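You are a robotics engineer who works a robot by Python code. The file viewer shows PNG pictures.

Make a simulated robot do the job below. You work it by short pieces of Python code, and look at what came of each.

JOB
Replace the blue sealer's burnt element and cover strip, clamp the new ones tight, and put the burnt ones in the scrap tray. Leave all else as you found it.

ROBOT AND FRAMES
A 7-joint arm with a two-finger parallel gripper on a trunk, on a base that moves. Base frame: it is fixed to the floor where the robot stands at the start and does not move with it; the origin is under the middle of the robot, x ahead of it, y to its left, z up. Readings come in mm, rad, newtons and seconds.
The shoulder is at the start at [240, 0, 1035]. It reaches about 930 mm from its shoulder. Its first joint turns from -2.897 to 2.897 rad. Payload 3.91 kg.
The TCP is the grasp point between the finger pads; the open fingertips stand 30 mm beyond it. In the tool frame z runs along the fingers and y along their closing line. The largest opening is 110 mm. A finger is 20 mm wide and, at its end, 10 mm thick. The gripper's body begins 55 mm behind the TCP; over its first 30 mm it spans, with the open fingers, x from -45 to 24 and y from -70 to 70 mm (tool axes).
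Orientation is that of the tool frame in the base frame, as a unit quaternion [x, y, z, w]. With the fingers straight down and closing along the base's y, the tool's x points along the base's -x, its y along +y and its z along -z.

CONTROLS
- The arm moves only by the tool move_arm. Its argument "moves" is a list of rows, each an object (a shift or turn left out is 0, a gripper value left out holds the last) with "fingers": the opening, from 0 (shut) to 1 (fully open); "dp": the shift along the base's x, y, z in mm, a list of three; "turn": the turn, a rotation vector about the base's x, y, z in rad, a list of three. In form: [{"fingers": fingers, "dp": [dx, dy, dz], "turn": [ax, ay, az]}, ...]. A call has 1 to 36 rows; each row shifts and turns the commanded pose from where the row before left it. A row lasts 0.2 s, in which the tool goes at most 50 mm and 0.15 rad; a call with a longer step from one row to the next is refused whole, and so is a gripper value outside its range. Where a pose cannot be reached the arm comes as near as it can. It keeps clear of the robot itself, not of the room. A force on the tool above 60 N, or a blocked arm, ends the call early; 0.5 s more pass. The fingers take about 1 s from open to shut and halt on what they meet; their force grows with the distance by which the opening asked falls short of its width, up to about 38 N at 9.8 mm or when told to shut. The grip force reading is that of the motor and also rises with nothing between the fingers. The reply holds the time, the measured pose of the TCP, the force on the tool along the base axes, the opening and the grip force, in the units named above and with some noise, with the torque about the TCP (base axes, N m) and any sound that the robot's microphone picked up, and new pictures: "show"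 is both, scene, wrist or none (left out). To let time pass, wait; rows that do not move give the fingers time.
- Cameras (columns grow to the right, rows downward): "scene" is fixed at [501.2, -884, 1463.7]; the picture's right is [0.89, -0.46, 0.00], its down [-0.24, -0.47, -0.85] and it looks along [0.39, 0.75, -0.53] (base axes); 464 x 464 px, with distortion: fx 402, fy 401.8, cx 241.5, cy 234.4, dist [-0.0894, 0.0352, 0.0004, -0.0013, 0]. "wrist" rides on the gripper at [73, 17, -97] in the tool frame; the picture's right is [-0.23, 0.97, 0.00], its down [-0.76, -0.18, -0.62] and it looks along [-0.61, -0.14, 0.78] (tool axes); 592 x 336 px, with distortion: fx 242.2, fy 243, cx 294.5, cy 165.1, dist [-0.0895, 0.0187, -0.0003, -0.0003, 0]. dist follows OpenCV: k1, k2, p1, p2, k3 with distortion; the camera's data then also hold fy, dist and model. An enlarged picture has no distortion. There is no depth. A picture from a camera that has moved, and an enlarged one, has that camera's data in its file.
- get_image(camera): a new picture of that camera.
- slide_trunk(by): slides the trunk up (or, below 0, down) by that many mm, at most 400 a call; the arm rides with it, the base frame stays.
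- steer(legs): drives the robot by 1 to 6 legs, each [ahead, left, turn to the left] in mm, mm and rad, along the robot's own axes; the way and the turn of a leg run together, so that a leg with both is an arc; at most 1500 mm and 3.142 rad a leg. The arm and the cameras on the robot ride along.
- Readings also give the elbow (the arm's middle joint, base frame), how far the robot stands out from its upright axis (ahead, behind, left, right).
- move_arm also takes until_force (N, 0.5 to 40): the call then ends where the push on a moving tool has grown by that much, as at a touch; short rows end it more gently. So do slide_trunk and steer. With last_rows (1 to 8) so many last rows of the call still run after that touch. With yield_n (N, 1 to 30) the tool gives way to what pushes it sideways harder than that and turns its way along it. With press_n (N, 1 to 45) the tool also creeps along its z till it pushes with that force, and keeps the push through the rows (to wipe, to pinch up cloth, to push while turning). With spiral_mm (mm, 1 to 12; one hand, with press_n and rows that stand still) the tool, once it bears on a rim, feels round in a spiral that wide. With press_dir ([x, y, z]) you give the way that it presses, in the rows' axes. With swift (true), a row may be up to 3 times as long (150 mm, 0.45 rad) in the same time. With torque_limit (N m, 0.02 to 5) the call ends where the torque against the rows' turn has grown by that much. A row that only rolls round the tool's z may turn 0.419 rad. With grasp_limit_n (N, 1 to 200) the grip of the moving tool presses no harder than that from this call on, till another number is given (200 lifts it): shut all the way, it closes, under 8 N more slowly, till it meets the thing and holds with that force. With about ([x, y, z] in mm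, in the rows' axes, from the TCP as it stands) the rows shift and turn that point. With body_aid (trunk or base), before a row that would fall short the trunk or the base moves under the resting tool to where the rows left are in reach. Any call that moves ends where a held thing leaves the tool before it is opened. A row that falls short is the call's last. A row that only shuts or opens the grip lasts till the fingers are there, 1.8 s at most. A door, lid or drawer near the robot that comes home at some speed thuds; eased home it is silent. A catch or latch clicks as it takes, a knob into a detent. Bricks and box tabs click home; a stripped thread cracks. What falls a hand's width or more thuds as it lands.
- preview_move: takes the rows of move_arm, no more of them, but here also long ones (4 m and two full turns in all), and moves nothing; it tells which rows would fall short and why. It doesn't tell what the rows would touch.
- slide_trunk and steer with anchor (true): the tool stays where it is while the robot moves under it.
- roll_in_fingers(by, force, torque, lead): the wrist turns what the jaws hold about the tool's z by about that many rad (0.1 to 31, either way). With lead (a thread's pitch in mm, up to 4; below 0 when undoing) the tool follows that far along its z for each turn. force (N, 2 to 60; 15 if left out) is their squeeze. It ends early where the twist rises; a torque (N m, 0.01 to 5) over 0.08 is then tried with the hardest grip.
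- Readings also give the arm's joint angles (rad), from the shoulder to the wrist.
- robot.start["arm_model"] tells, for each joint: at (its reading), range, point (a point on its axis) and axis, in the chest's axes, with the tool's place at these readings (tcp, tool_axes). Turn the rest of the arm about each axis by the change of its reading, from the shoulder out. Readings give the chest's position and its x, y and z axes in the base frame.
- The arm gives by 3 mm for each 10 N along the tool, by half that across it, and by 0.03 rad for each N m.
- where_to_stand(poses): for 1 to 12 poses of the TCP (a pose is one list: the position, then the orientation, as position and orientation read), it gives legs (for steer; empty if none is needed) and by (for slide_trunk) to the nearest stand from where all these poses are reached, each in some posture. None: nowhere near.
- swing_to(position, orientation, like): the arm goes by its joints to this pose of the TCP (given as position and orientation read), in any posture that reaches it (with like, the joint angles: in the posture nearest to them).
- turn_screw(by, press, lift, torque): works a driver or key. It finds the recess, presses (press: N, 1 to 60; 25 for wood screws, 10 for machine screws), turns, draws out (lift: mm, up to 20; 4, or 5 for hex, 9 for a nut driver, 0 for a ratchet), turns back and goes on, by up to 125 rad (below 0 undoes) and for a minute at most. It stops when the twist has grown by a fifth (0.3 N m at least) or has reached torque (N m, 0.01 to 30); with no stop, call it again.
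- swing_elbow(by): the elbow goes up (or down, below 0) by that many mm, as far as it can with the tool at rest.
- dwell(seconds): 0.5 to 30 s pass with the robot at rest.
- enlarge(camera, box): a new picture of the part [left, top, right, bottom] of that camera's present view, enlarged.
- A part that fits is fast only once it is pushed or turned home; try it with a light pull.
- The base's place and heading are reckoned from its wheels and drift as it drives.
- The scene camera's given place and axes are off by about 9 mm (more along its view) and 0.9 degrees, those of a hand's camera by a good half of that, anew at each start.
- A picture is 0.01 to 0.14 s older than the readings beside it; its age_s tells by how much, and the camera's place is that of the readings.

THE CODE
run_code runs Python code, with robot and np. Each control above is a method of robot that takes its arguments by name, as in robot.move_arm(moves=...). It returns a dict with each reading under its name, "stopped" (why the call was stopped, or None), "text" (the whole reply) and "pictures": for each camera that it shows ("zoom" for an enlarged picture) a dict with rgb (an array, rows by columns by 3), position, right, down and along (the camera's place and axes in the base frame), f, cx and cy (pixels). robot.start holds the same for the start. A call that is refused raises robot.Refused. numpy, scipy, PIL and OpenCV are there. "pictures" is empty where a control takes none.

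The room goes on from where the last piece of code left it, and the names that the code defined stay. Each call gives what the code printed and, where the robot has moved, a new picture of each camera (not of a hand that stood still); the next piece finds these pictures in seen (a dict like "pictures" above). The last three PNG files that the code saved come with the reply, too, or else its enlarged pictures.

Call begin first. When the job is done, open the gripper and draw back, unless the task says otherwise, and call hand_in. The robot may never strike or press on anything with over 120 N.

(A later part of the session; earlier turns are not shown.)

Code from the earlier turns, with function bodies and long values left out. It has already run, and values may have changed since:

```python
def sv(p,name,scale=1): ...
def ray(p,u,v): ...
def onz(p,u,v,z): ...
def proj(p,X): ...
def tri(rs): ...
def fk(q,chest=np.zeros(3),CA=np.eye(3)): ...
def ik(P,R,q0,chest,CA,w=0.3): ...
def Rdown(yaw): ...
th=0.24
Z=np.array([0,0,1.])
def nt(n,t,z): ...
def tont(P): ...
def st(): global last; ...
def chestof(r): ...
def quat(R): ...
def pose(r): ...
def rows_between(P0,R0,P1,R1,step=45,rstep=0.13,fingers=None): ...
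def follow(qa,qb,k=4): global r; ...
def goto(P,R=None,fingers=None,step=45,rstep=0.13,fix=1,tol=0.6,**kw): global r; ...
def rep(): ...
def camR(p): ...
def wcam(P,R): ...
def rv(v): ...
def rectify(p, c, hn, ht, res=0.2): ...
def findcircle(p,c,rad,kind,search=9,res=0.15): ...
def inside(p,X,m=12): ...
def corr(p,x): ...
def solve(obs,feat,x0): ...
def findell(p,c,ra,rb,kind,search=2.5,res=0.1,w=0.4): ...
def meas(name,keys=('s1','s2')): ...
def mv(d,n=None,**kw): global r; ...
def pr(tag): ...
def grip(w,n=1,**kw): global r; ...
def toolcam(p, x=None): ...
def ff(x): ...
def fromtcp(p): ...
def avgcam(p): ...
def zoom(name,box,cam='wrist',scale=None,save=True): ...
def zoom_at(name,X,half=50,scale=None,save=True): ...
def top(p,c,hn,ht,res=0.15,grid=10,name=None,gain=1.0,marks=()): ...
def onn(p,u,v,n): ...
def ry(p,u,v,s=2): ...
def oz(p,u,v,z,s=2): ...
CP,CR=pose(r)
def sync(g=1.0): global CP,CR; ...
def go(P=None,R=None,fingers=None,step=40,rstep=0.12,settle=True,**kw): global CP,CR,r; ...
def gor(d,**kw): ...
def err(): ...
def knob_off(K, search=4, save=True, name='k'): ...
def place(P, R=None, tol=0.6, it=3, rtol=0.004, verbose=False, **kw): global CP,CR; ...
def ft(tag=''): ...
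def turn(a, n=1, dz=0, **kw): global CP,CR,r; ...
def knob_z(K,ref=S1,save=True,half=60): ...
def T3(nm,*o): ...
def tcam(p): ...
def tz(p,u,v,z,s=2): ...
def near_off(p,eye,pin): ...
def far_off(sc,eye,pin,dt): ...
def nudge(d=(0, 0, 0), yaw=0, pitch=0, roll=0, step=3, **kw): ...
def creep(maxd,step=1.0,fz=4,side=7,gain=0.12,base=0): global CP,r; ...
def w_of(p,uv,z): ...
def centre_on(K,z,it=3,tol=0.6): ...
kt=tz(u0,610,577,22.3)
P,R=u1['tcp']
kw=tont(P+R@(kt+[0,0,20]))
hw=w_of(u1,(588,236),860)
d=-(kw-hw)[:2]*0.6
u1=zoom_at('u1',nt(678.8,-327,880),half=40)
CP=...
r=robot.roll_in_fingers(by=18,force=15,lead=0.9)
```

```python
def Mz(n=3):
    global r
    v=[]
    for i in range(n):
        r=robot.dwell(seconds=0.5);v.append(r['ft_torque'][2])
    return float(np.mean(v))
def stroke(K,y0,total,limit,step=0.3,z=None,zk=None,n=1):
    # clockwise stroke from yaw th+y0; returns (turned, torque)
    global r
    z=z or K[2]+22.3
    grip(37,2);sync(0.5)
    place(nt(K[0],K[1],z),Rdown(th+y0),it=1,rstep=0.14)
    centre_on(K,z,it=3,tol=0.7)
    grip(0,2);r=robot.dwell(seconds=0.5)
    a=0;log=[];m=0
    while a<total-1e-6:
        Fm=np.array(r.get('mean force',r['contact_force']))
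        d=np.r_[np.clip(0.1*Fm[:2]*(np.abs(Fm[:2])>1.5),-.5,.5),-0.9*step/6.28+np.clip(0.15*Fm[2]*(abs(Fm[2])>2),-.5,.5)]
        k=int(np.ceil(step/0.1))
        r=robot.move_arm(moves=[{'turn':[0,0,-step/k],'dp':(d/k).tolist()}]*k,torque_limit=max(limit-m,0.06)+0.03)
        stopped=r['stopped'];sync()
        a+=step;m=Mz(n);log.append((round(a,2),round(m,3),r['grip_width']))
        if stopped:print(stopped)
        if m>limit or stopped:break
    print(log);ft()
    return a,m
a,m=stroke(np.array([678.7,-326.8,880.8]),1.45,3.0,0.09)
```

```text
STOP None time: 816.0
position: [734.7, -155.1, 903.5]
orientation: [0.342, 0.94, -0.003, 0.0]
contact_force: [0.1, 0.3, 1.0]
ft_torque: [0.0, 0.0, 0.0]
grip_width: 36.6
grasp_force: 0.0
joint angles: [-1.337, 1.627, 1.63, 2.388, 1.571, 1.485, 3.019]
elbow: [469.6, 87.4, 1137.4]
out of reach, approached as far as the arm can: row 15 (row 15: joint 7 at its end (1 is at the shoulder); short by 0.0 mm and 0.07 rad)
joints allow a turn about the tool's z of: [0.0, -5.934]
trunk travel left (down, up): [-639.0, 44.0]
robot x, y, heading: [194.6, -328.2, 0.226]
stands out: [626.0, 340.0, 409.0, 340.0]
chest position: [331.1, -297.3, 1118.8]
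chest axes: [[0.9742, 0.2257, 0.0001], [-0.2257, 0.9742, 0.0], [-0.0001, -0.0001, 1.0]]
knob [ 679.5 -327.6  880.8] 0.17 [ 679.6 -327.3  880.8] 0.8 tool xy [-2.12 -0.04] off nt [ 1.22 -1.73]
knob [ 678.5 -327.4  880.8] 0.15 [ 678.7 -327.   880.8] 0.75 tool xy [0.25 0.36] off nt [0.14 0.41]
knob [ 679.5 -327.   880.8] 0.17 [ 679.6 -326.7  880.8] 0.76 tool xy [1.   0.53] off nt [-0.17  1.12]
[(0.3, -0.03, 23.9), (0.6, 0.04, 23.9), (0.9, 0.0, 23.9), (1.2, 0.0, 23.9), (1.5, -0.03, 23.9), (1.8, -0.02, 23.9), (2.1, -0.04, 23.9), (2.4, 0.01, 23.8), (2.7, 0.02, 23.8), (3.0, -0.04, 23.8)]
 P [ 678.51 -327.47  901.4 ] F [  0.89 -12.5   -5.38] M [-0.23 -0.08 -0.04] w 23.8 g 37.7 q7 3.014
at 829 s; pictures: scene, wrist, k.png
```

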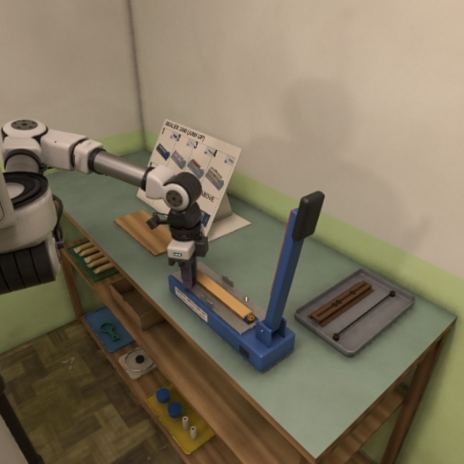

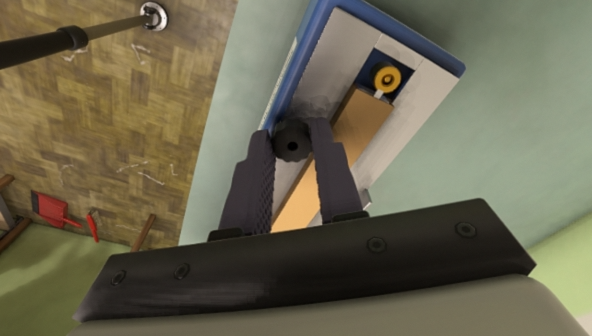

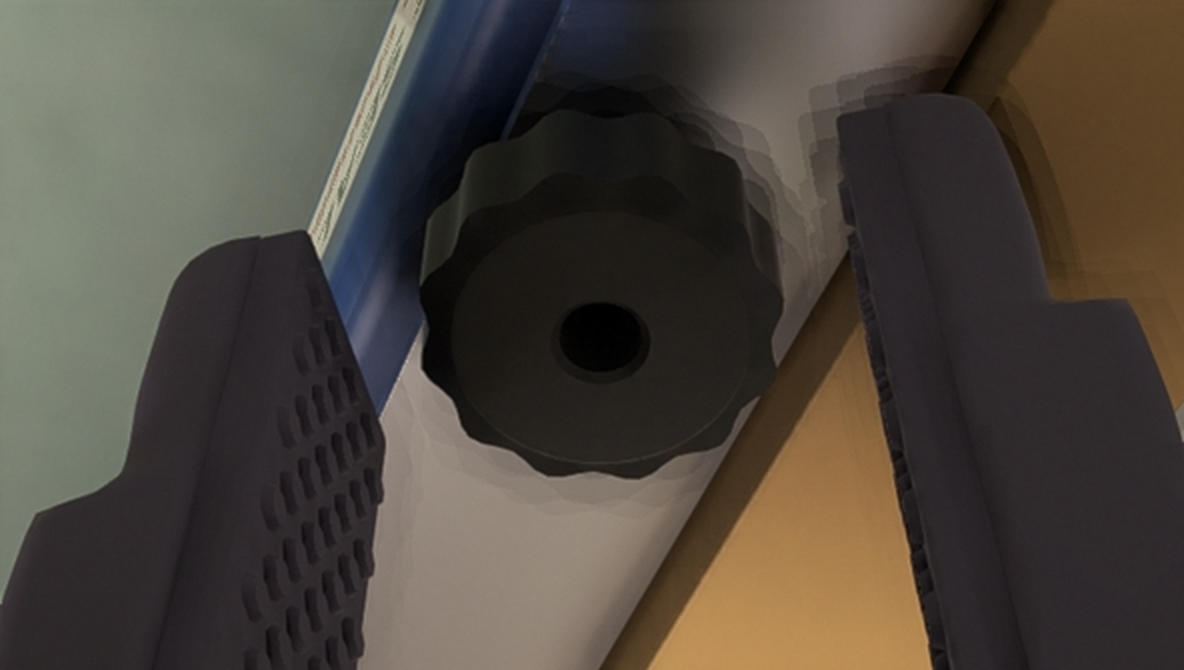

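```python
print(r['text'])
grip(40,3);r=robot.dwell(seconds=0.5);ft();rep()
r=robot.move_arm(moves=[{'dp':[0,0,5]}]*4);print(r['text'][-400:]);rep()
```

```text
time: 829.3
position: [736.9, -156.8, 901.4]
orientation: [0.341, 0.94, -0.001, 0.005]
contact_force: [3.6, -12.0, -4.7]
mean force: [3.84, -11.93, -5.38]
ft_torque: [-0.21, -0.13, -0.04]
grip_width: 23.8
grasp_force: 37.7
joint angles: [-1.33, 1.744, 1.688, 2.395, 1.541, 1.354, 3.014]
elbow: [464.7, 80.6, 1178.7]
trunk travel left (down, up): [-639.0, 44.0]
robot x, y, heading: [194.7, -328.3, 0.226]
stands out: [625.0, 340.0, 408.0, 340.0]
chest position: [331.7, -298.4, 1121.4]
chest axes: [[0.9742, 0.2255, -0.0006], [-0.2255, 0.9742, 0.0008], [0.0007, -0.0006, 1.0]]
 P [ 678.44 -327.76  901.4 ] F [ 0.21 -0.35 -0.21] M [ 0.01 -0.    0.  ] w 40.0 g 0.1 q7 3.011 
ntz [ 678.44 -327.76  901.4 ] yaw-th 2.2037 zaxis [    9.   -11. -1000.] F [-0.17 -0.27 -0.3 ] w 40.0 g 0.1 q [-1.328, 1.74, 1.688, 2.396, 1.545, 1.353, 3.011] elb [ 473.48  -33.61 1176.2 ] None
0.0
joint angles: [-1.344, 1.574, 1.576, 2.391, 1.583, 1.56, 3.018]
elbow: [465.5, 83.0, 1131.2]
joints allow a turn about the tool's z of: [0.0, -5.934]
trunk travel left (down, up): [-637.0, 46.0]
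robot x, y, heading: [194.7, -328.2, 0.226]
stands out: [627.0, 340.0, 407.0, 340.0]
chest position: [330.2, -297.8, 1132.0]
chest axes: [[0.9742, 0.2256, 0.0], [-0.2256, 0.9742, 0.0], [0.0, 0.0, 1.0]]
ntz [ 680.59 -322.73  925.1 ] yaw-th 2.2056 zaxis [    9.     3. -1000.] F [-0.27 -0.24  0.4 ] w 40.0 g 0.0 q [-1.344, 1.574, 1.576, 2.391, 1.583, 1.56, 3.018] elb [ 471.89  -30.03 1131.2 ] None
at 833 s; pictures: scene, wrist
```

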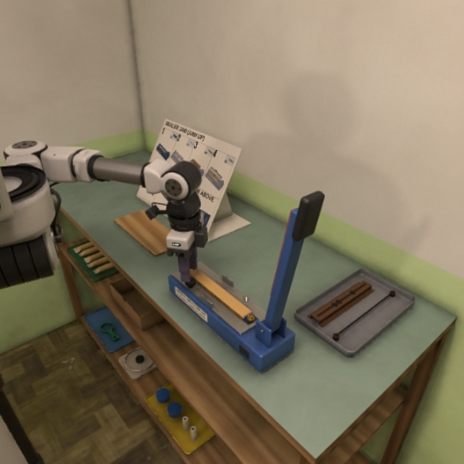

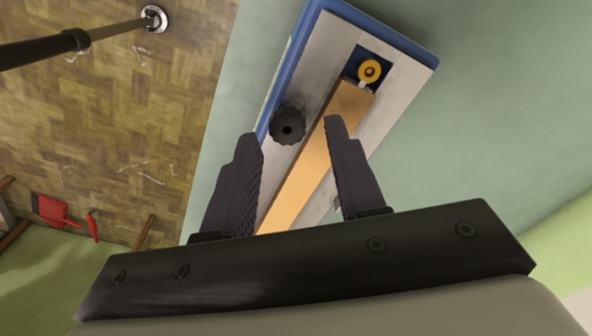

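```python
def yaw_to(y,dz=0):
    # turn about the vertical to yaw th+y, the way that keeps joint 7 in range
    global r,CR
    x=CR[:,0];cur=np.arctan2(x[1],x[0])-th;q7=r['joint angles'][6]
    c=[(y-cur)+k*2*np.pi for k in (-2,-1,0,1,2)]
    c=[a for a in c if abs(q7-a)<2.95]
    assert c,'no way'
    a=min(c,key=abs);n=int(np.ceil(abs(a)/0.3))
    if n:r=robot.move_arm(moves=[{'turn':[0,0,a/n]}]*n)
    assert not r['stopped'] and 'out of reach' not in r['text'],r['text']
    CR=rv(Z*a)@CR
sync()
r=robot.move_arm(moves=[{'turn':[0,0,0.25]}]*8);r=robot.dwell(seconds=0.5);sync();rep()
yaw_to(1.45);r=robot.dwell(seconds=0.5);sync();rep()
for i,P in enumerate([(690,-320,935),(700,-310,940),(700,-305,935)]):
    go(nt(*P),Rdown(th+1.45));print(err());sync(1/(i+2))
m2=zoom_at('m2',nt(705,-305,866),half=60,save=False)
sv(top(m2,(705,-303,867),45,42,res=0.125,gain=1.3),'t.png')
```

```text
ntz [ 677.74 -323.47  922.3 ] yaw-th -2.0746 zaxis [  -10.     9. -1000.] F [ 0.24 -0.27  0.3 ] w 40.0 g 0.0 q [-1.333, 1.576, 1.58, 2.382, 1.569, 1.574, 1.014] elb [ 474.65  -30.5  1131.3 ] None
ntz [ 677.79 -323.69  922.3 ] yaw-th 1.4483 zaxis [   11.    -5. -1000.] F [-0.25  0.68  0.5 ] w 40.0 g 0.0 q [-1.351, 1.571, 1.564, 2.395, 1.574, 1.564, -2.505] elb [ 469.98  -23.08 1128.  ] None
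(array([1.81, 0.6 , 1.9 ]), array([-1.01, -5.56, -3.19]))
(array([0.88, 0.32, 0.1 ]), array([4.43, 0.63, 5.28]))
(array([ 0.09,  2.21, -0.1 ]), array([4.43, 0.63, 5.28]))
at 843 s; pictures: scene, wrist, t.png
```

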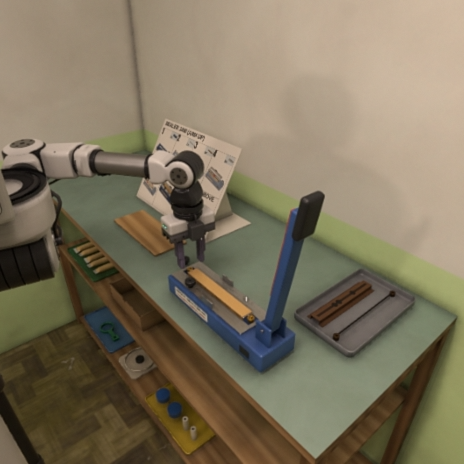

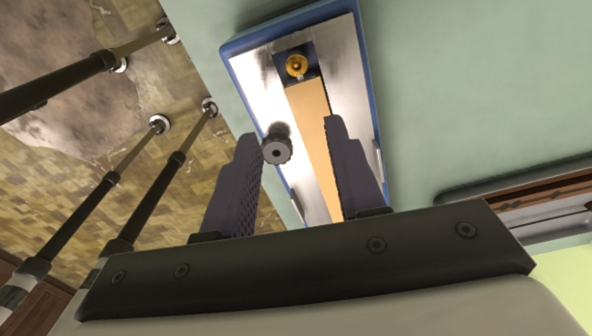

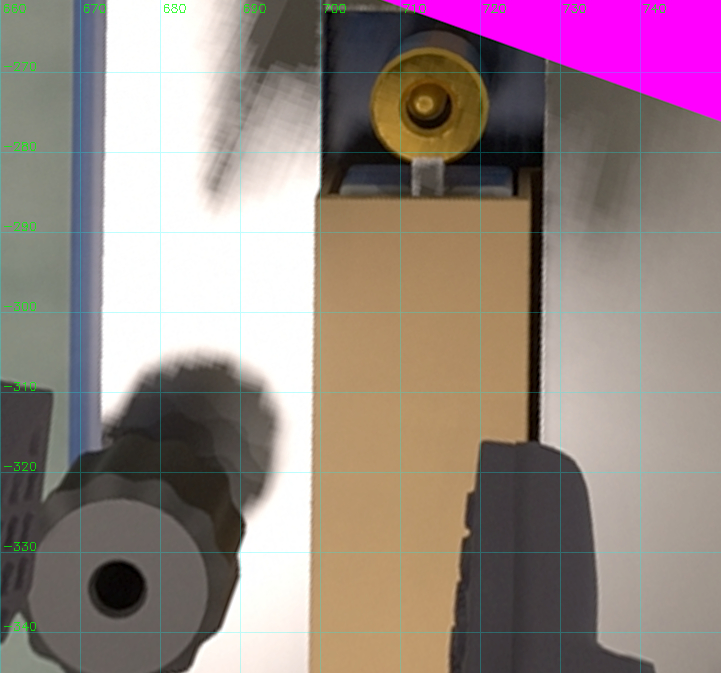

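```python
go(nt(766.3,-170.2,940),Rdown(th+np.pi/2),fingers=42/110,step=35,settle=False)
place(nt(766.3,-170.2,862),step=25,it=2);rep()
KB=np.array([766.3,-170.2,820.])
off=knob_off(KB,save=False);KB[:2]=tont(r['position'])[:2]+off[:2]
place(nt(KB[0],KB[1],842),step=4,it=1,until_force=4)
centre_on(KB,842,it=4);off=knob_off(KB,save=False);rep()
if np.linalg.norm(off[:2])<1.3:
    grip(0,3);r=robot.dwell(seconds=0.6);ft('grip')
    off=knob_off(KB,name='kg')
    gor((0,0,15),step=5);gor((0,0,90),settle=False)
    go(nt(745.2,-400,945),Rdown(th+1.45),step=30,settle=False);go(nt(745.2,-447.5,940),step=20);place(nt(745.2,-447.5,936),it=1);rep()
    u0=zoom_at('u0',nt(745.2,-447.8,880),half=40)
```

```text
ntz [ 765.25 -169.87  862.9 ] yaw-th 1.5662 zaxis [    4.    -5. -1000.] F [0.41 0.   0.  ] w 41.9 g 0.1 q [-1.442, 1.511, 1.672, 1.951, 1.663, 1.492, -2.093] elb [ 436.7   -16.89 1098.7 ] None
knob [ 766.6 -170.5  820. ] 0.5 [ 766.5 -170.5  820. ] 0.94 tool xy [-0.47  0.28] off nt [ 0.28 -0.47]
knob [ 765.44 -170.44  820.  ] 0.47 [ 765.34 -170.44  820.  ] 0.89 tool xy [ 0.27 -0.29] off nt [-0.29  0.27]
knob [ 765.44 -170.44  820.  ] 0.47 [ 765.34 -170.44  820.  ] 0.89 tool xy [ 0.27 -0.29] off nt [-0.29  0.27]
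ntz [ 764.97 -171.04  842.  ] yaw-th 1.5746 zaxis [   -1.     2. -1000.] F [-0.66  0.26 -0.1 ] w 41.9 g 0.0 q [-1.429, 1.491, 1.712, 1.937, 1.698, 1.471, -2.105] elb [ 441.42  -18.66 1088.  ] None
grip P [ 764.97 -171.04  842.  ] F [ 0.34 -0.13 -0.13] M [0.   0.01 0.  ] w 24.7 g 38.0 q7 -2.105 
knob [ 765.64 -170.54  820.  ] 0.48 [ 765.64 -170.44  820.  ] 0.85 tool xy [0.28 0.01] off nt [0.01 0.28]
ntz [ 744.15 -447.51  937.3 ] yaw-th 1.454 zaxis [   -1.     4. -1000.] F [-0.24  0.27 -0.3 ] w 24.7 g 38.1 q [-0.894, 1.637, 1.559, 2.157, 1.51, 1.548, -2.728] elb [ 606.18 -113.13 1148.9 ] None
at 862 s; pictures: scene, wrist, kg.png, u0.png
```

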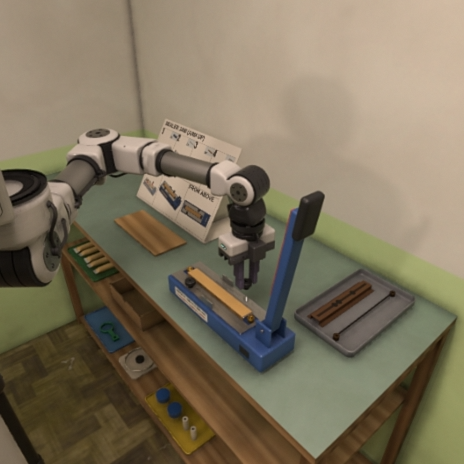

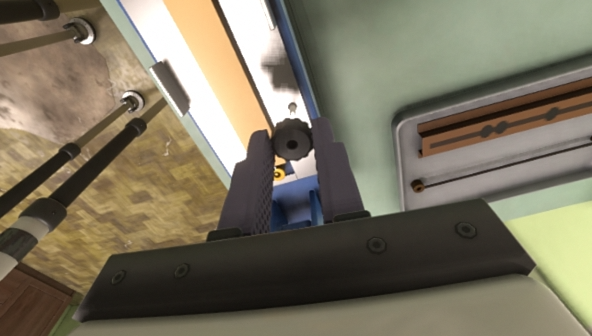

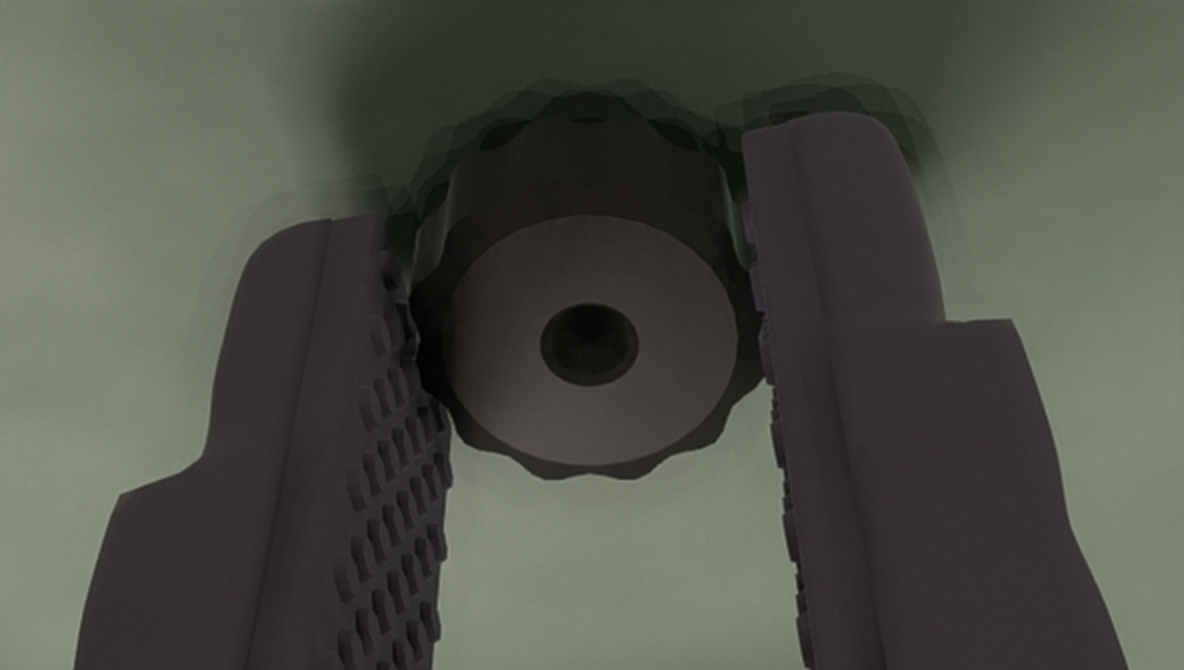

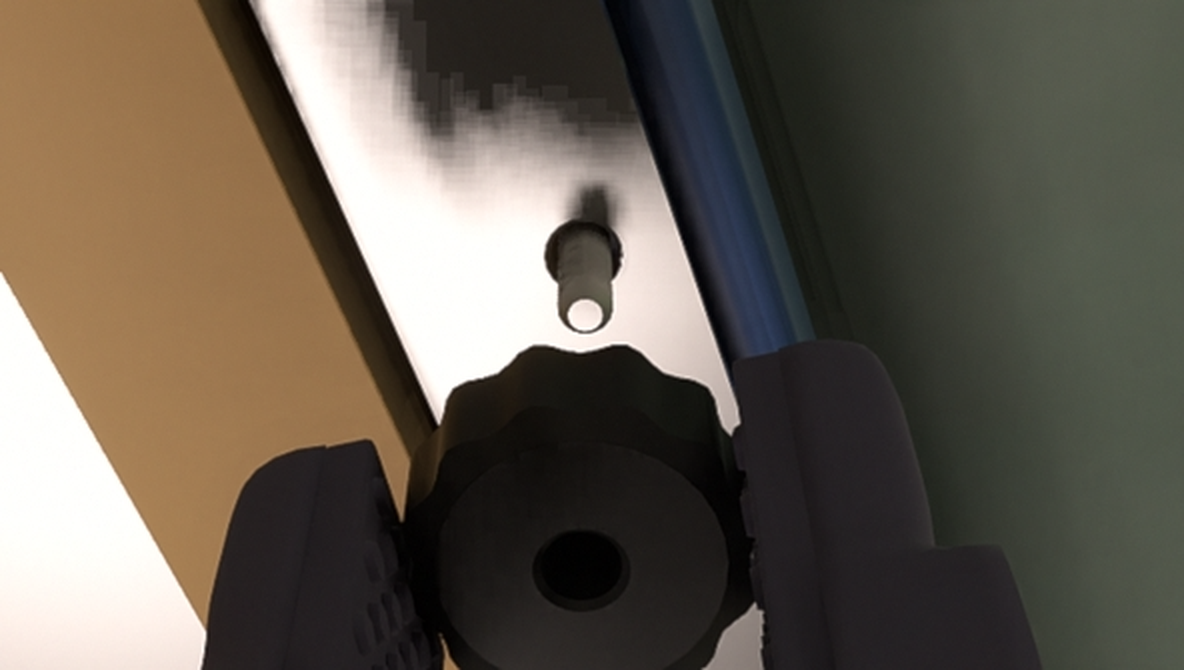

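```python
P,R=u0['tcp'];kt=tz(u0,581,570,22.1);kw=tont(P+R@(kt+[0,0,20]));sw=w_of(u0,(585,315),872.5);print(kt,kw,sw,kw-sw)
d=-(kw-sw)[:2]
nudge((d[0]*0.7,d[1]*0.7,-18),step=2);rep()
u1=zoom_at('u1',nt(745.2,-447.8,880),half=40)
sc1=zoom('sc1',[207,255,285,333],cam='scene')
```

```text
[ 0.24  0.02 22.1 ] [ 744.18 -447.09  895.2 ] [ 744.36 -448.26  872.5 ] [-0.18  1.17 22.7 ]
ntz [ 745.22 -447.36  917.4 ] yaw-th 1.4483 zaxis [    2.     1. -1000.] F [-0.38 -0.73  0.1 ] w 24.7 g 37.8 q [-0.894, 1.616, 1.602, 2.161, 1.553, 1.52, -2.726] elb [ 604.88 -115.49 1139.8 ] None
at 864 s; pictures: scene, wrist, u1.png, sc1.png
```

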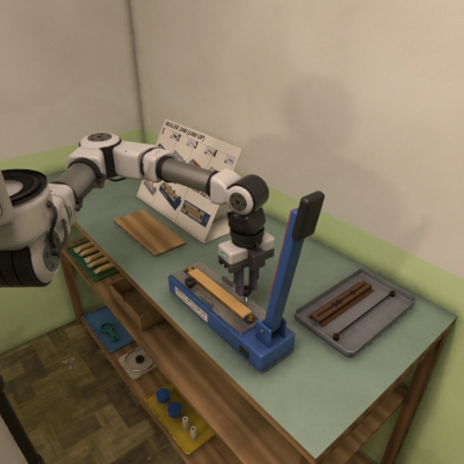

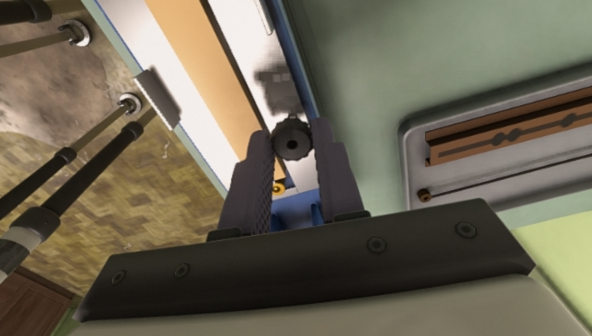

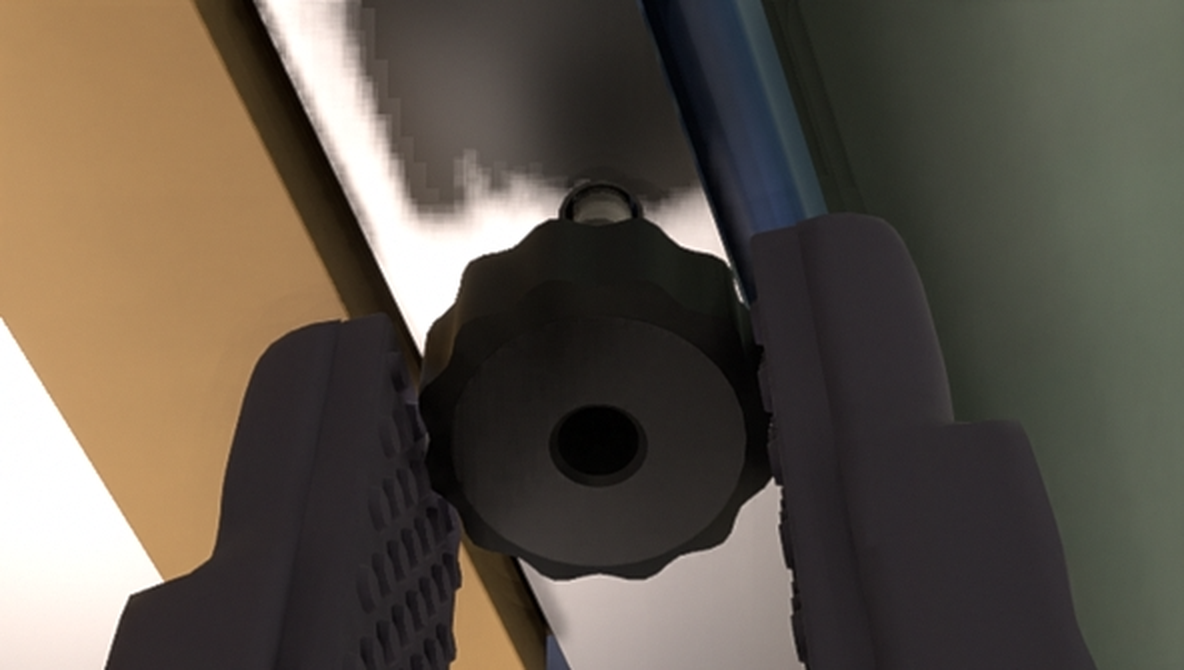

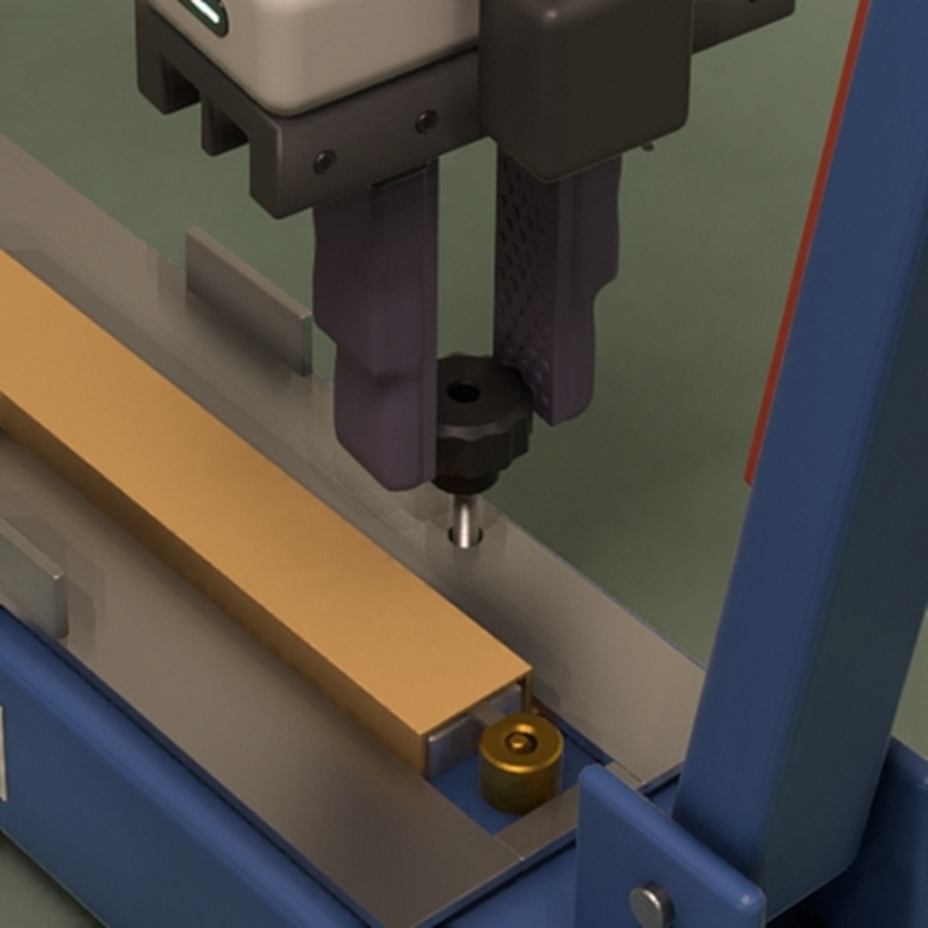

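```python
P,R=u1['tcp'];kw=tont(P+R@(kt+[0,0,20]));hw=w_of(u1,(601,215),860);print(kw,hw,kw-hw)
d=-(kw-hw)[:2]*0.6
nudge((d[0],d[1],-1),step=1)
creep(15,step=1.0,fz=3.5)
if r['position'][2]<908:
    for i in range(6):
        turn(-0.39,n=2,dz=-0.05);r=robot.dwell(seconds=0.5);ft(i)
        if r['stopped'] or abs(r['ft_torque'][2])>0.2:break
    for i in range(4):
        r=robot.move_arm(moves=[{'dp':[0,0,0.5]}]*2+[{}]*3);CP=CP+Z;ft('pull')
        if r.get('mean force',r['contact_force'])[2]<-2:break
sc1=zoom('sc1',[207,225,315,333],cam='scene')
```

```text
[ 745.34 -447.08  875.3 ] [ 745.85 -447.2   860.  ] [-0.51  0.13 15.3 ]
0 P [ 745.69 -448.82  915.5 ] F [0.19 0.03 0.23] M [ 0.01  0.01 -0.01] w 24.7 g 37.9 q7 -2.726 
1 P [ 746.53 -447.48  916.1 ] F [0.35 0.21 0.02] M [-0.   -0.02 -0.03] w 24.7 g 37.5 q7 -2.723 
2 P [ 745.48 -446.71  914.3 ] F [-0.37 -0.11  0.79] M [-0.04  0.02  0.04] w 24.7 g 37.7 q7 -2.723 
3 P [ 744.95 -447.19  913.3 ] F [-0.89 -0.2   0.11] M [-0.01  0.05 -0.02] w 24.7 g 37.6 q7 -2.723 
4 P [ 746.92 -448.4   911.7 ] F [-2.16 -1.17  0.61] M [-0.09  0.07 -0.03] w 24.7 g 37.6 q7 -2.721 
5 P [ 745.73 -447.8   909.8 ] F [-0.56 -0.1   0.37] M [-0.01 -0.01 -0.01] w 24.7 g 37.4 q7 -2.724 
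6 P [ 745.71 -447.89  909.9 ] F [-0.25  0.01 -0.33] M [ 0.01  0.04 -0.04] w 24.7 g 38.2 q7 -2.724 
7 P [ 745.78 -447.6   909.8 ] F [ 0.22 -0.07 -0.14] M [-0.03 -0.02  0.01] w 24.7 g 38.3 q7 -2.726 
8 P [ 746.14 -447.8   909.3 ] F [-0.38  0.22 -0.1 ] M [0.01 0.03 0.01] w 24.7 g 38.1 q7 -2.726 
9 P [ 745.76 -447.7   907.1 ] F [-0.72 -0.01 -0.09] M [ 0.01  0.01 -0.01] w 24.7 g 38.1 q7 -2.726 
10 P [ 744.11 -448.53  905.9 ] F [-1.14  0.24 -1.06] M [-0.02  0.06  0.  ] w 24.7 g 38.2 q7 -2.726 
11 P [ 744.11 -448.53  905.9 ] F [0.19 0.28 2.65] M [0.03 0.08 0.01] w 24.7 g 38.2 q7 -2.726 
12 P [ 744.11 -448.53  905.9 ] F [1.48 1.43 4.87] M [-0.    0.11 -0.03] w 24.7 g 38.0 q7 -2.728 
0 P [ 744.11 -448.53  905.8 ] F [-0.26 -0.34  2.45] M [0.03 0.02 0.02] w 24.7 g 38.3 q7 -2.339 
1 P [ 744.01 -448.51  905.8 ] F [0.01 0.45 5.16] M [-0.    0.02  0.  ] w 24.7 g 37.5 q7 -1.95 
2 P [ 744.04 -448.41  905.7 ] F [-0.28  0.28  2.69] M [-0.03  0.05  0.04] w 24.7 g 38.3 q7 -1.557 
3 P [ 743.94 -448.39  905.7 ] F [ 0.79 -0.69  3.24] M [-0.03  0.03  0.01] w 24.7 g 37.9 q7 -1.164 
4 P [ 743.96 -448.29  905.6 ] F [-0.14  0.39  5.29] M [-0.01  0.06  0.03] w 24.7 g 38.0 q7 -0.775 
5 P [ 743.99 -448.19  905.6 ] F [0.65 0.25 5.29] M [0.05 0.04 0.01] w 24.7 g 38.1 q7 -0.382 
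pull P [ 743.99 -448.19  905.6 ] F [0.61 0.1  2.88] M [0.01 0.04 0.  ] w 24.7 g 38.1 q7 -0.382 
pull P [ 744.06 -448.31  905.6 ] F [-1.65  1.5   1.  ] M [0.01 0.03 0.01] w 24.7 g 37.9 q7 -0.382 
pull P [ 744.06 -448.31  905.6 ] F [-2.03  2.13 -2.03] M [ 0.04 -0.02 -0.04] w 24.7 g 38.0 q7 -0.382
at 891 s; pictures: scene, wrist, sc1.png
```

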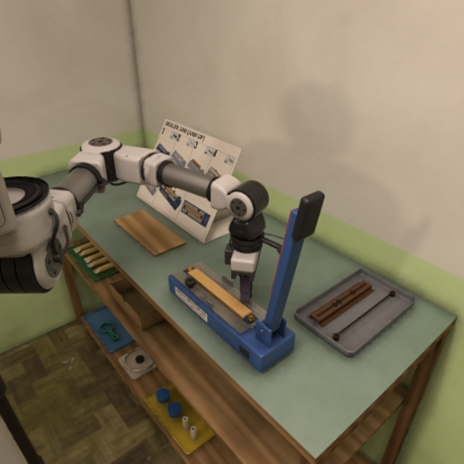

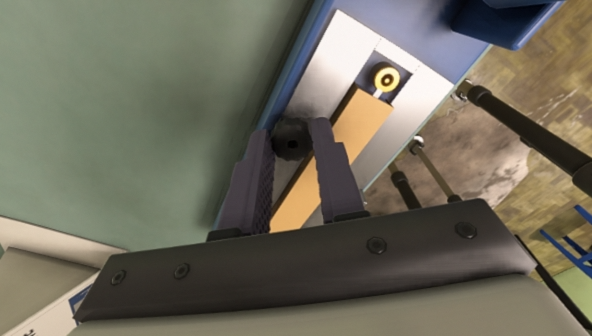

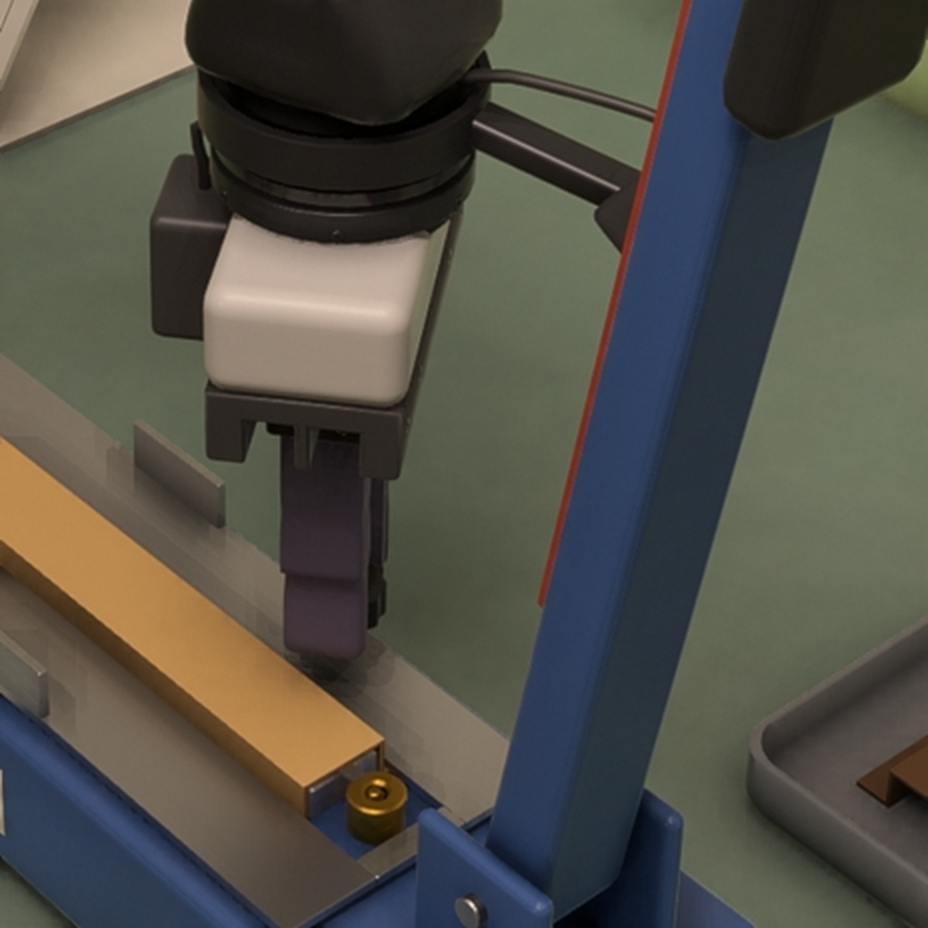

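```python
import io,contextlib
def regrip(K,y0):
    global r
    z=K[2]+22.3
    grip(38,2);yaw_to(y0);r=robot.dwell(seconds=0.5);sync(0.4)
    go(nt(K[0],K[1],z),Rdown(th+y0),step=2)
    with contextlib.redirect_stdout(io.StringIO()):
        for i in range(3):
            off=knob_off(K,name='k');dz=z-r['position'][2]
            if np.linalg.norm(off[:2])<0.8 and abs(dz)<1.2:break
            if np.linalg.norm(off[:2])>4:raise Exception('knob far off %s'%off)
            gor((0.8*off[0],0.8*off[1],0.6*dz),step=2)
    grip(0,2);r=robot.dwell(seconds=0.5)
    assert 22<r['grip_width']<27,r['grip_width']
def twist(total,limit,step=0.39,n=1):
    global r,CP,CR
    a=0;log=[];m=0;q70=r['joint angles'][6]
    while a<total-1e-6:
        Fm=np.array(r.get('mean force',r['contact_force']))
        d=np.r_[np.clip(0.08*Fm[:2]*(np.abs(Fm[:2])>2),-.5,.5),-0.9*step/6.28+np.clip(0.12*Fm[2]*(abs(Fm[2])>3),-.5,.5)]
        k=int(np.ceil(step/0.1))
        r=robot.move_arm(moves=[{'turn':[0,0,-step/k],'dp':(d/k).tolist()}]*k,torque_limit=max(limit-m,0.05)+0.08)
        stopped=r['stopped'] or ('out of reach' in r['text'] and 'reach')
        if stopped:sync();print(stopped)
        else:CP=CP+d;CR=rv(-Z*step)@CR
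        a+=step;m=Mz(n);log.append((round(r['joint angles'][6]-q70,2),round(m,2)))
        if m>limit or stopped:break
    print(log,'F',tont(r.get('mean force',r['contact_force'])),'z',r['position'][2],'w',r['grip_width'])
    return r['joint angles'][6]-q70,m,stopped
tot2=2.34
gor((0,0,-1),settle=False)
for i in range(5):
    regrip(np.array([745.0,-447.8,883.8-tot2/6.28*0.9]),1.45)
    a,m,stp=twist(2.34,0.10);tot2+=a
    if m>0.1 or stp:break
print(tot2)
```

```text
[(0.4, 0.02), (0.79, 0.03), (1.18, 0.0), (1.56, 0.02), (1.96, 0.03), (2.35, -0.04)] F [ 0.45 -4.75  0.02] z 904.1 w 24.7
[(0.39, -0.03), (0.78, 0.02), (1.17, -0.01), (1.57, 0.01), (1.95, 0.06), (2.34, -0.03)] F [-0.57  0.28 -0.27] z 905.8 w 25.0
[(0.39, 0.0), (0.78, -0.02), (1.17, 0.0), (1.56, -0.04), (1.95, -0.01), (2.34, 0.0)] F [ 1.85 -1.94 -0.1 ] z 904.8 w 24.6
[(0.39, -0.02), (0.78, 0.0), (1.17, -0.05), (1.57, -0.01), (1.95, 0.01), (2.34, 0.02)] F [ 1.66  2.8  -2.38] z 905.6 w 24.5
[(0.39, 0.03), (0.78, 0.06), (1.17, 0.03), (1.57, -0.04), (1.95, -0.02), (2.34, -0.03)] F [-1.23  0.97 -0.21] z 902.8 w 24.5
14.055000000000001
at 977 s; pictures: scene, wrist, k.png
```

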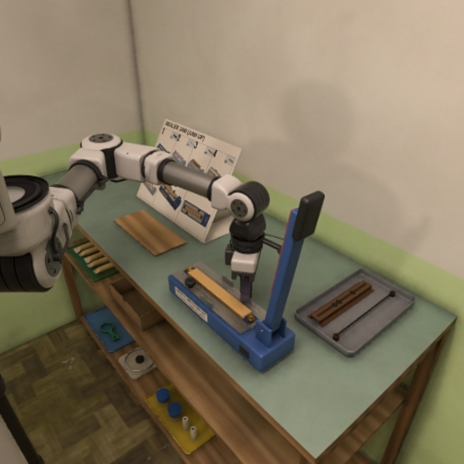

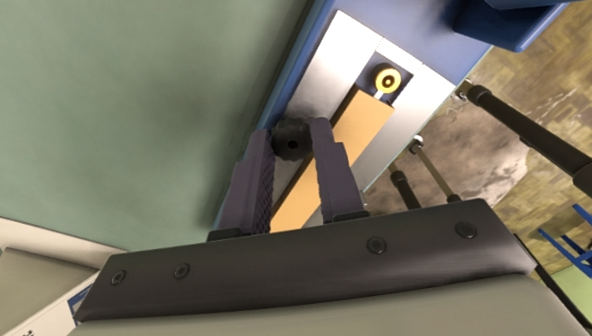

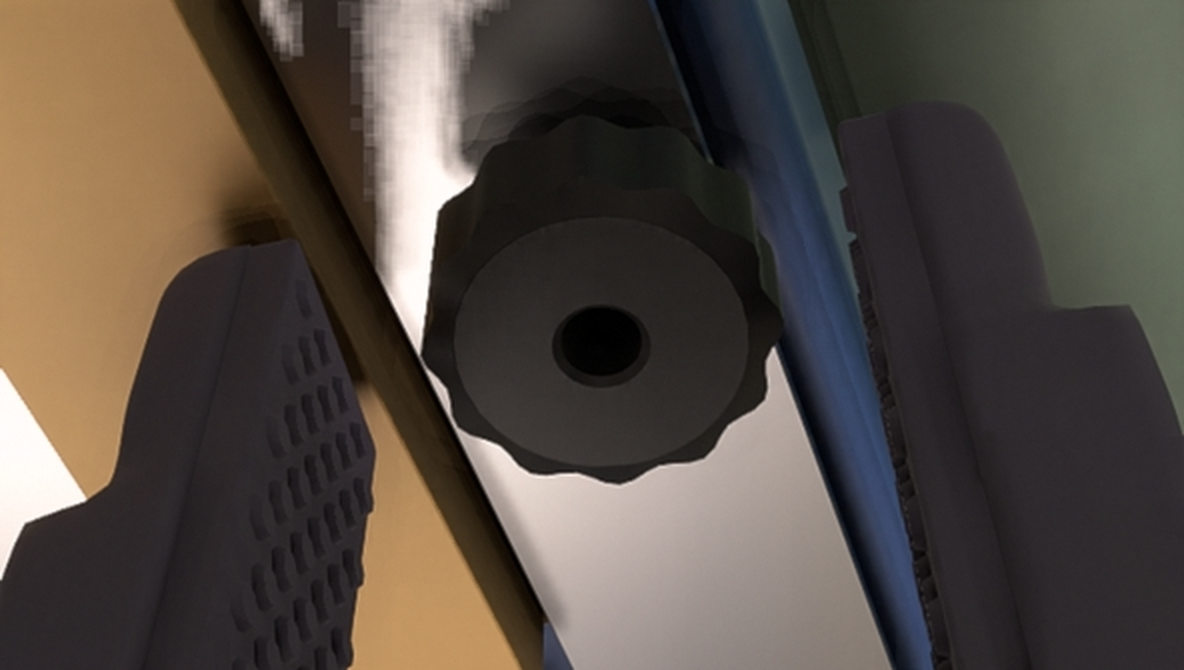

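```python
for i in range(7):
    regrip(np.array([745.0,-447.8,max(880.2,883.8-tot2/6.28*0.9)]),1.45)
    a,m,stp=twist(2.34,0.10,step=0.26 if tot2>20 else 0.39);tot2+=a
    if m>0.1 or stp:break
print(tot2,Mz(4))
```

```text
[(0.39, 0.04), (0.78, 0.01), (1.17, 0.02), (1.56, 0.01), (1.95, -0.02), (2.34, 0.03)] F [2.08 2.72 0.38] z 902.7 w 24.3
[(0.39, -0.05), (0.78, -0.02), (1.17, -0.02), (1.57, 0.01), (1.95, -0.06), (2.35, -0.01)] F [-3.16  2.24  0.01] z 903.2 w 24.1
[(0.38, -0.02), (0.77, -0.01), (1.16, -0.03), (1.56, -0.05), (1.95, -0.03), (2.33, -0.03)] F [-0.76  0.47  0.12] z 903.3 w 23.9
[(0.26, 0.02), (0.52, 0.02), (0.78, -0.02), (1.04, -0.05), (1.3, -0.03), (1.56, -0.03), (1.82, 0.01), (2.07, 0.03), (2.34, 0.04)] F [-1.61 -2.79 -0.07] z 902.9 w 23.7
[(0.25, 0.01), (0.52, 0.0), (0.78, -0.01), (1.04, 0.04), (1.29, 0.06), (1.56, -0.03), (1.82, -0.02), (2.08, 0.04), (2.34, 0.04)] F [-2.47  2.06  0.19] z 903.3 w 23.2
stopped in row 3: the torque grew by the amount asked; the commanded pose is now the measured one
[(0.25, 0.01), (0.52, 0.06), (0.78, 0.08), (1.03, 0.09), (1.29, 0.09), (1.55, 0.09), (1.62, -0.08)] F [0.26 0.37 0.04] z 903.8 w 22.9
27.369 -0.0275
at 1092 s; pictures: scene, wrist, k.png
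```

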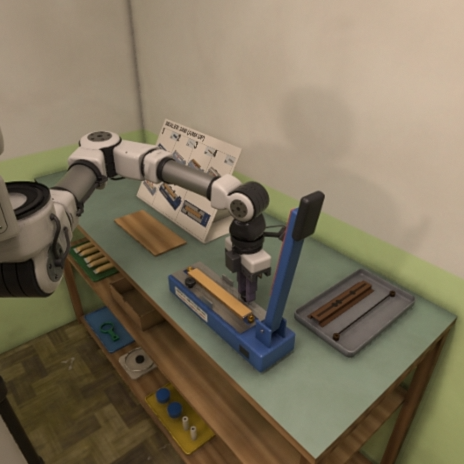

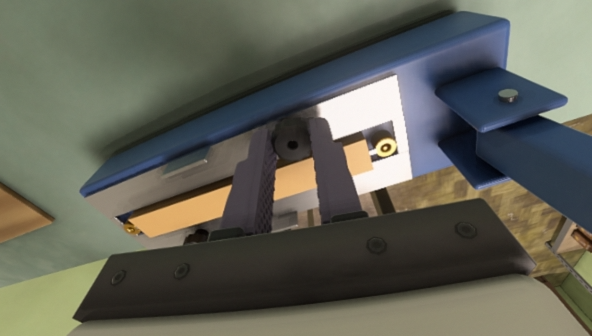

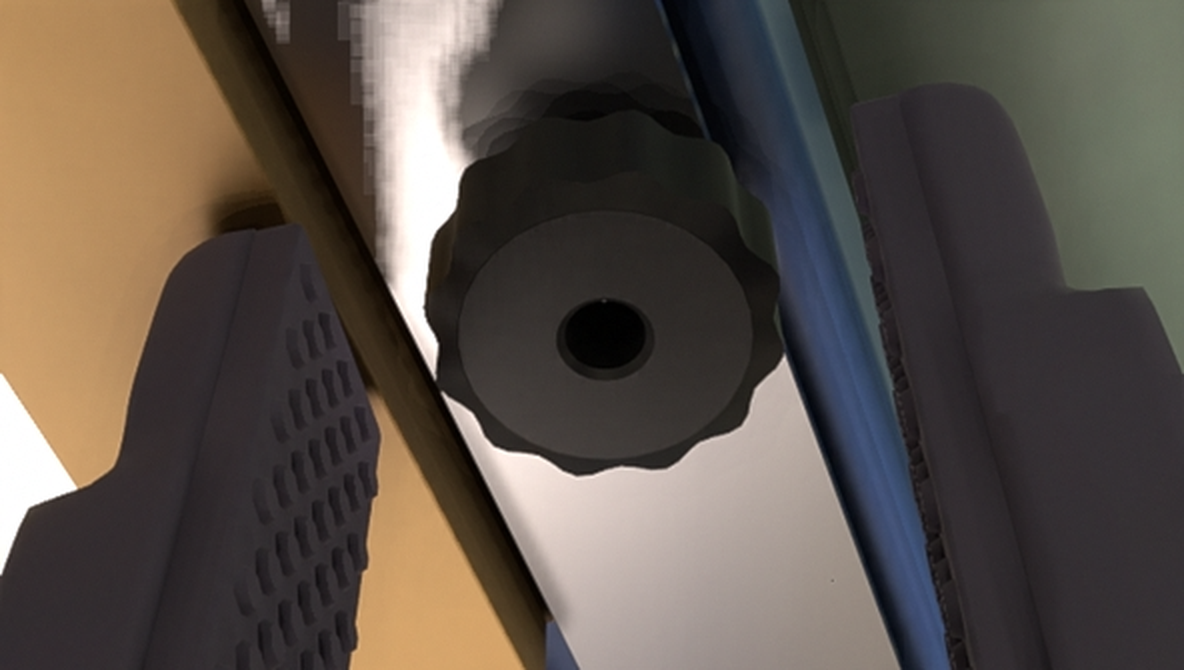

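```python
def leave():
    global r
    grip(40,3);r=robot.dwell(seconds=0.5);sync(0.7);gor((0,0,22),step=6)
leave();yaw_to(1.45)
go(nt(678.7,-327,928),Rdown(th+1.45),step=25);place(nt(678.7,-327,915),it=1)
go(nt(678.7,-327,903),step=4,until_force=5)
tot1=20.8
for i in range(5):
    regrip(np.array([678.7,-326.9,880.0]),1.45)
    a,m,stp=twist(2.6,0.11,step=0.2,n=2);tot1+=a
    if m>0.11 or stp:break
print(tot1)
```

```text
[(0.2, 0.03), (0.4, -0.05), (0.6, 0.01), (0.8, 0.01), (1.0, 0.01), (1.2, 0.01), (1.4, -0.03), (1.6, -0.03), (1.8, -0.02), (1.99, -0.01), (2.19, 0.04), (2.39, -0.03), (2.59, 0.04)] F [-0.64 -0.33 -0.78] z 901.2 w 23.2
stopped in row 2: the torque grew by the amount asked; the commanded pose is now the measured one
[(0.2, -0.01), (0.4, 0.01), (0.61, 0.06), (0.8, 0.01), (1.01, 0.0), (1.21, 0.05), (1.41, 0.04), (1.6, 0.06), (1.8, 0.04), (2.0, 0.06), (2.14, -0.06)] F [-0.1   0.29  0.05] z 902.4 w 24.6
25.529
at 1157 s; pictures: scene, wrist, k.png
```

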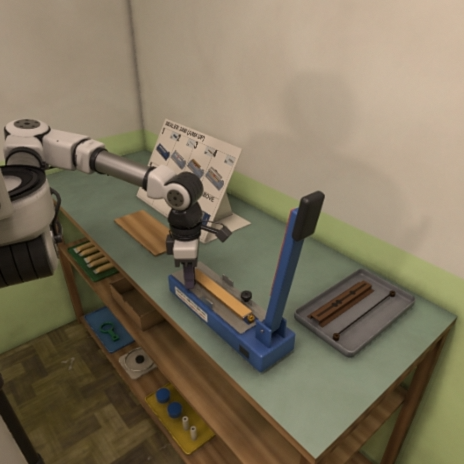

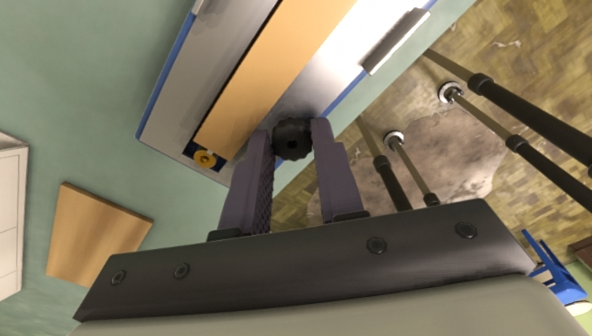

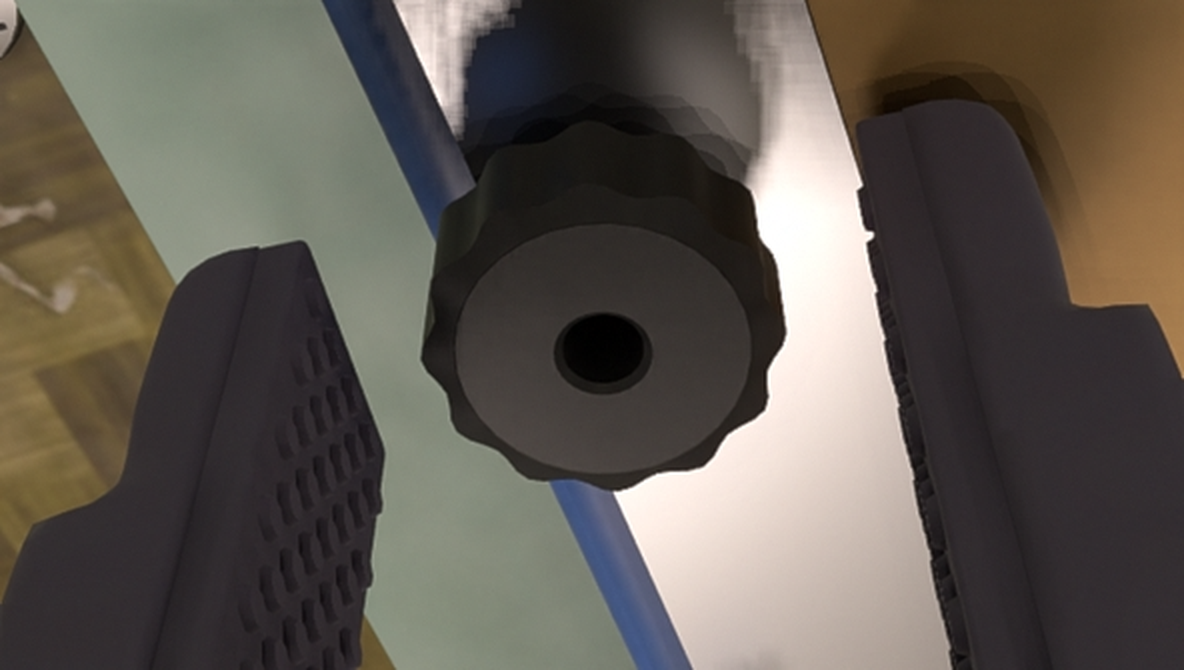

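```python
def tighten(target,step=0.03,maxa=1.2,guard=0.35):
    global r,CP,CR
    q70=r['joint angles'][6];log=[];a=0
    while a<maxa:
        r=robot.move_arm(moves=[{'turn':[0,0,-step/2]}]*2,torque_limit=guard)
        m0=r['ft_torque'][2];stopped=r['stopped'];txt=r['text']
        if stopped:sync();print(stopped)
        else:CR=rv(-Z*step)@CR
        a+=step;m=Mz(2);log.append((round(r['joint angles'][6]-q70,3),m0,round(m,2),r['grip_width']))
        snd=[l for l in txt.split('\n') if any(k in l for k in ('sound','crack','click','heard'))]
        if snd:print(snd);break
        if m>target or stopped or 'out of reach' in txt:break
    for l in log:print(l)
    ft();return m
m=tighten(0.36,step=0.03,maxa=0.9)
```

```text
(0.028, 0.02, 0.03, 24.6)
(0.058, 0.16, 0.09, 24.6)
(0.089, 0.16, 0.02, 24.6)
(0.119, 0.21, 0.09, 24.5)
(0.154, 0.17, 0.04, 24.5)
(0.173, 0.12, 0.09, 24.4)
(0.203, 0.14, 0.1, 24.4)
(0.237, 0.2, 0.05, 24.4)
(0.264, 0.11, 0.07, 24.4)
(0.288, 0.2, 0.07, 24.4)
(0.323, 0.2, 0.06, 24.3)
(0.353, 0.1, 0.05, 24.2)
(0.382, 0.12, 0.07, 23.8)
(0.412, 0.09, 0.04, 23.8)
(0.443, 0.05, -0.01, 23.5)
(0.473, 0.1, 0.03, 23.1)
(0.506, 0.2, 0.04, 23.1)
(0.531, 0.17, 0.03, 23.1)
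(0.56, 0.21, 0.07, 23.0)
(0.595, 0.18, 0.07, 23.0)
(0.628, 0.14, 0.08, 23.0)
(0.655, 0.2, 0.07, 23.0)
(0.688, 0.21, 0.06, 23.0)
(0.716, 0.19, 0.08, 23.0)
(0.742, 0.14, 0.04, 23.0)
(0.771, 0.2, 0.07, 23.0)
(0.805, 0.2, 0.08, 23.0)
(0.833, 0.22, 0.11, 23.0)
(0.864, 0.22, 0.09, 23.0)
(0.895, 0.23, 0.1, 23.0)
 P [ 678.53 -326.55  902.  ] F [2.67 2.23 2.98] M [-0.    0.04  0.1 ] w 23.0 g 38.1 q7 0.504
at 1206 s; pictures: scene, wrist
```

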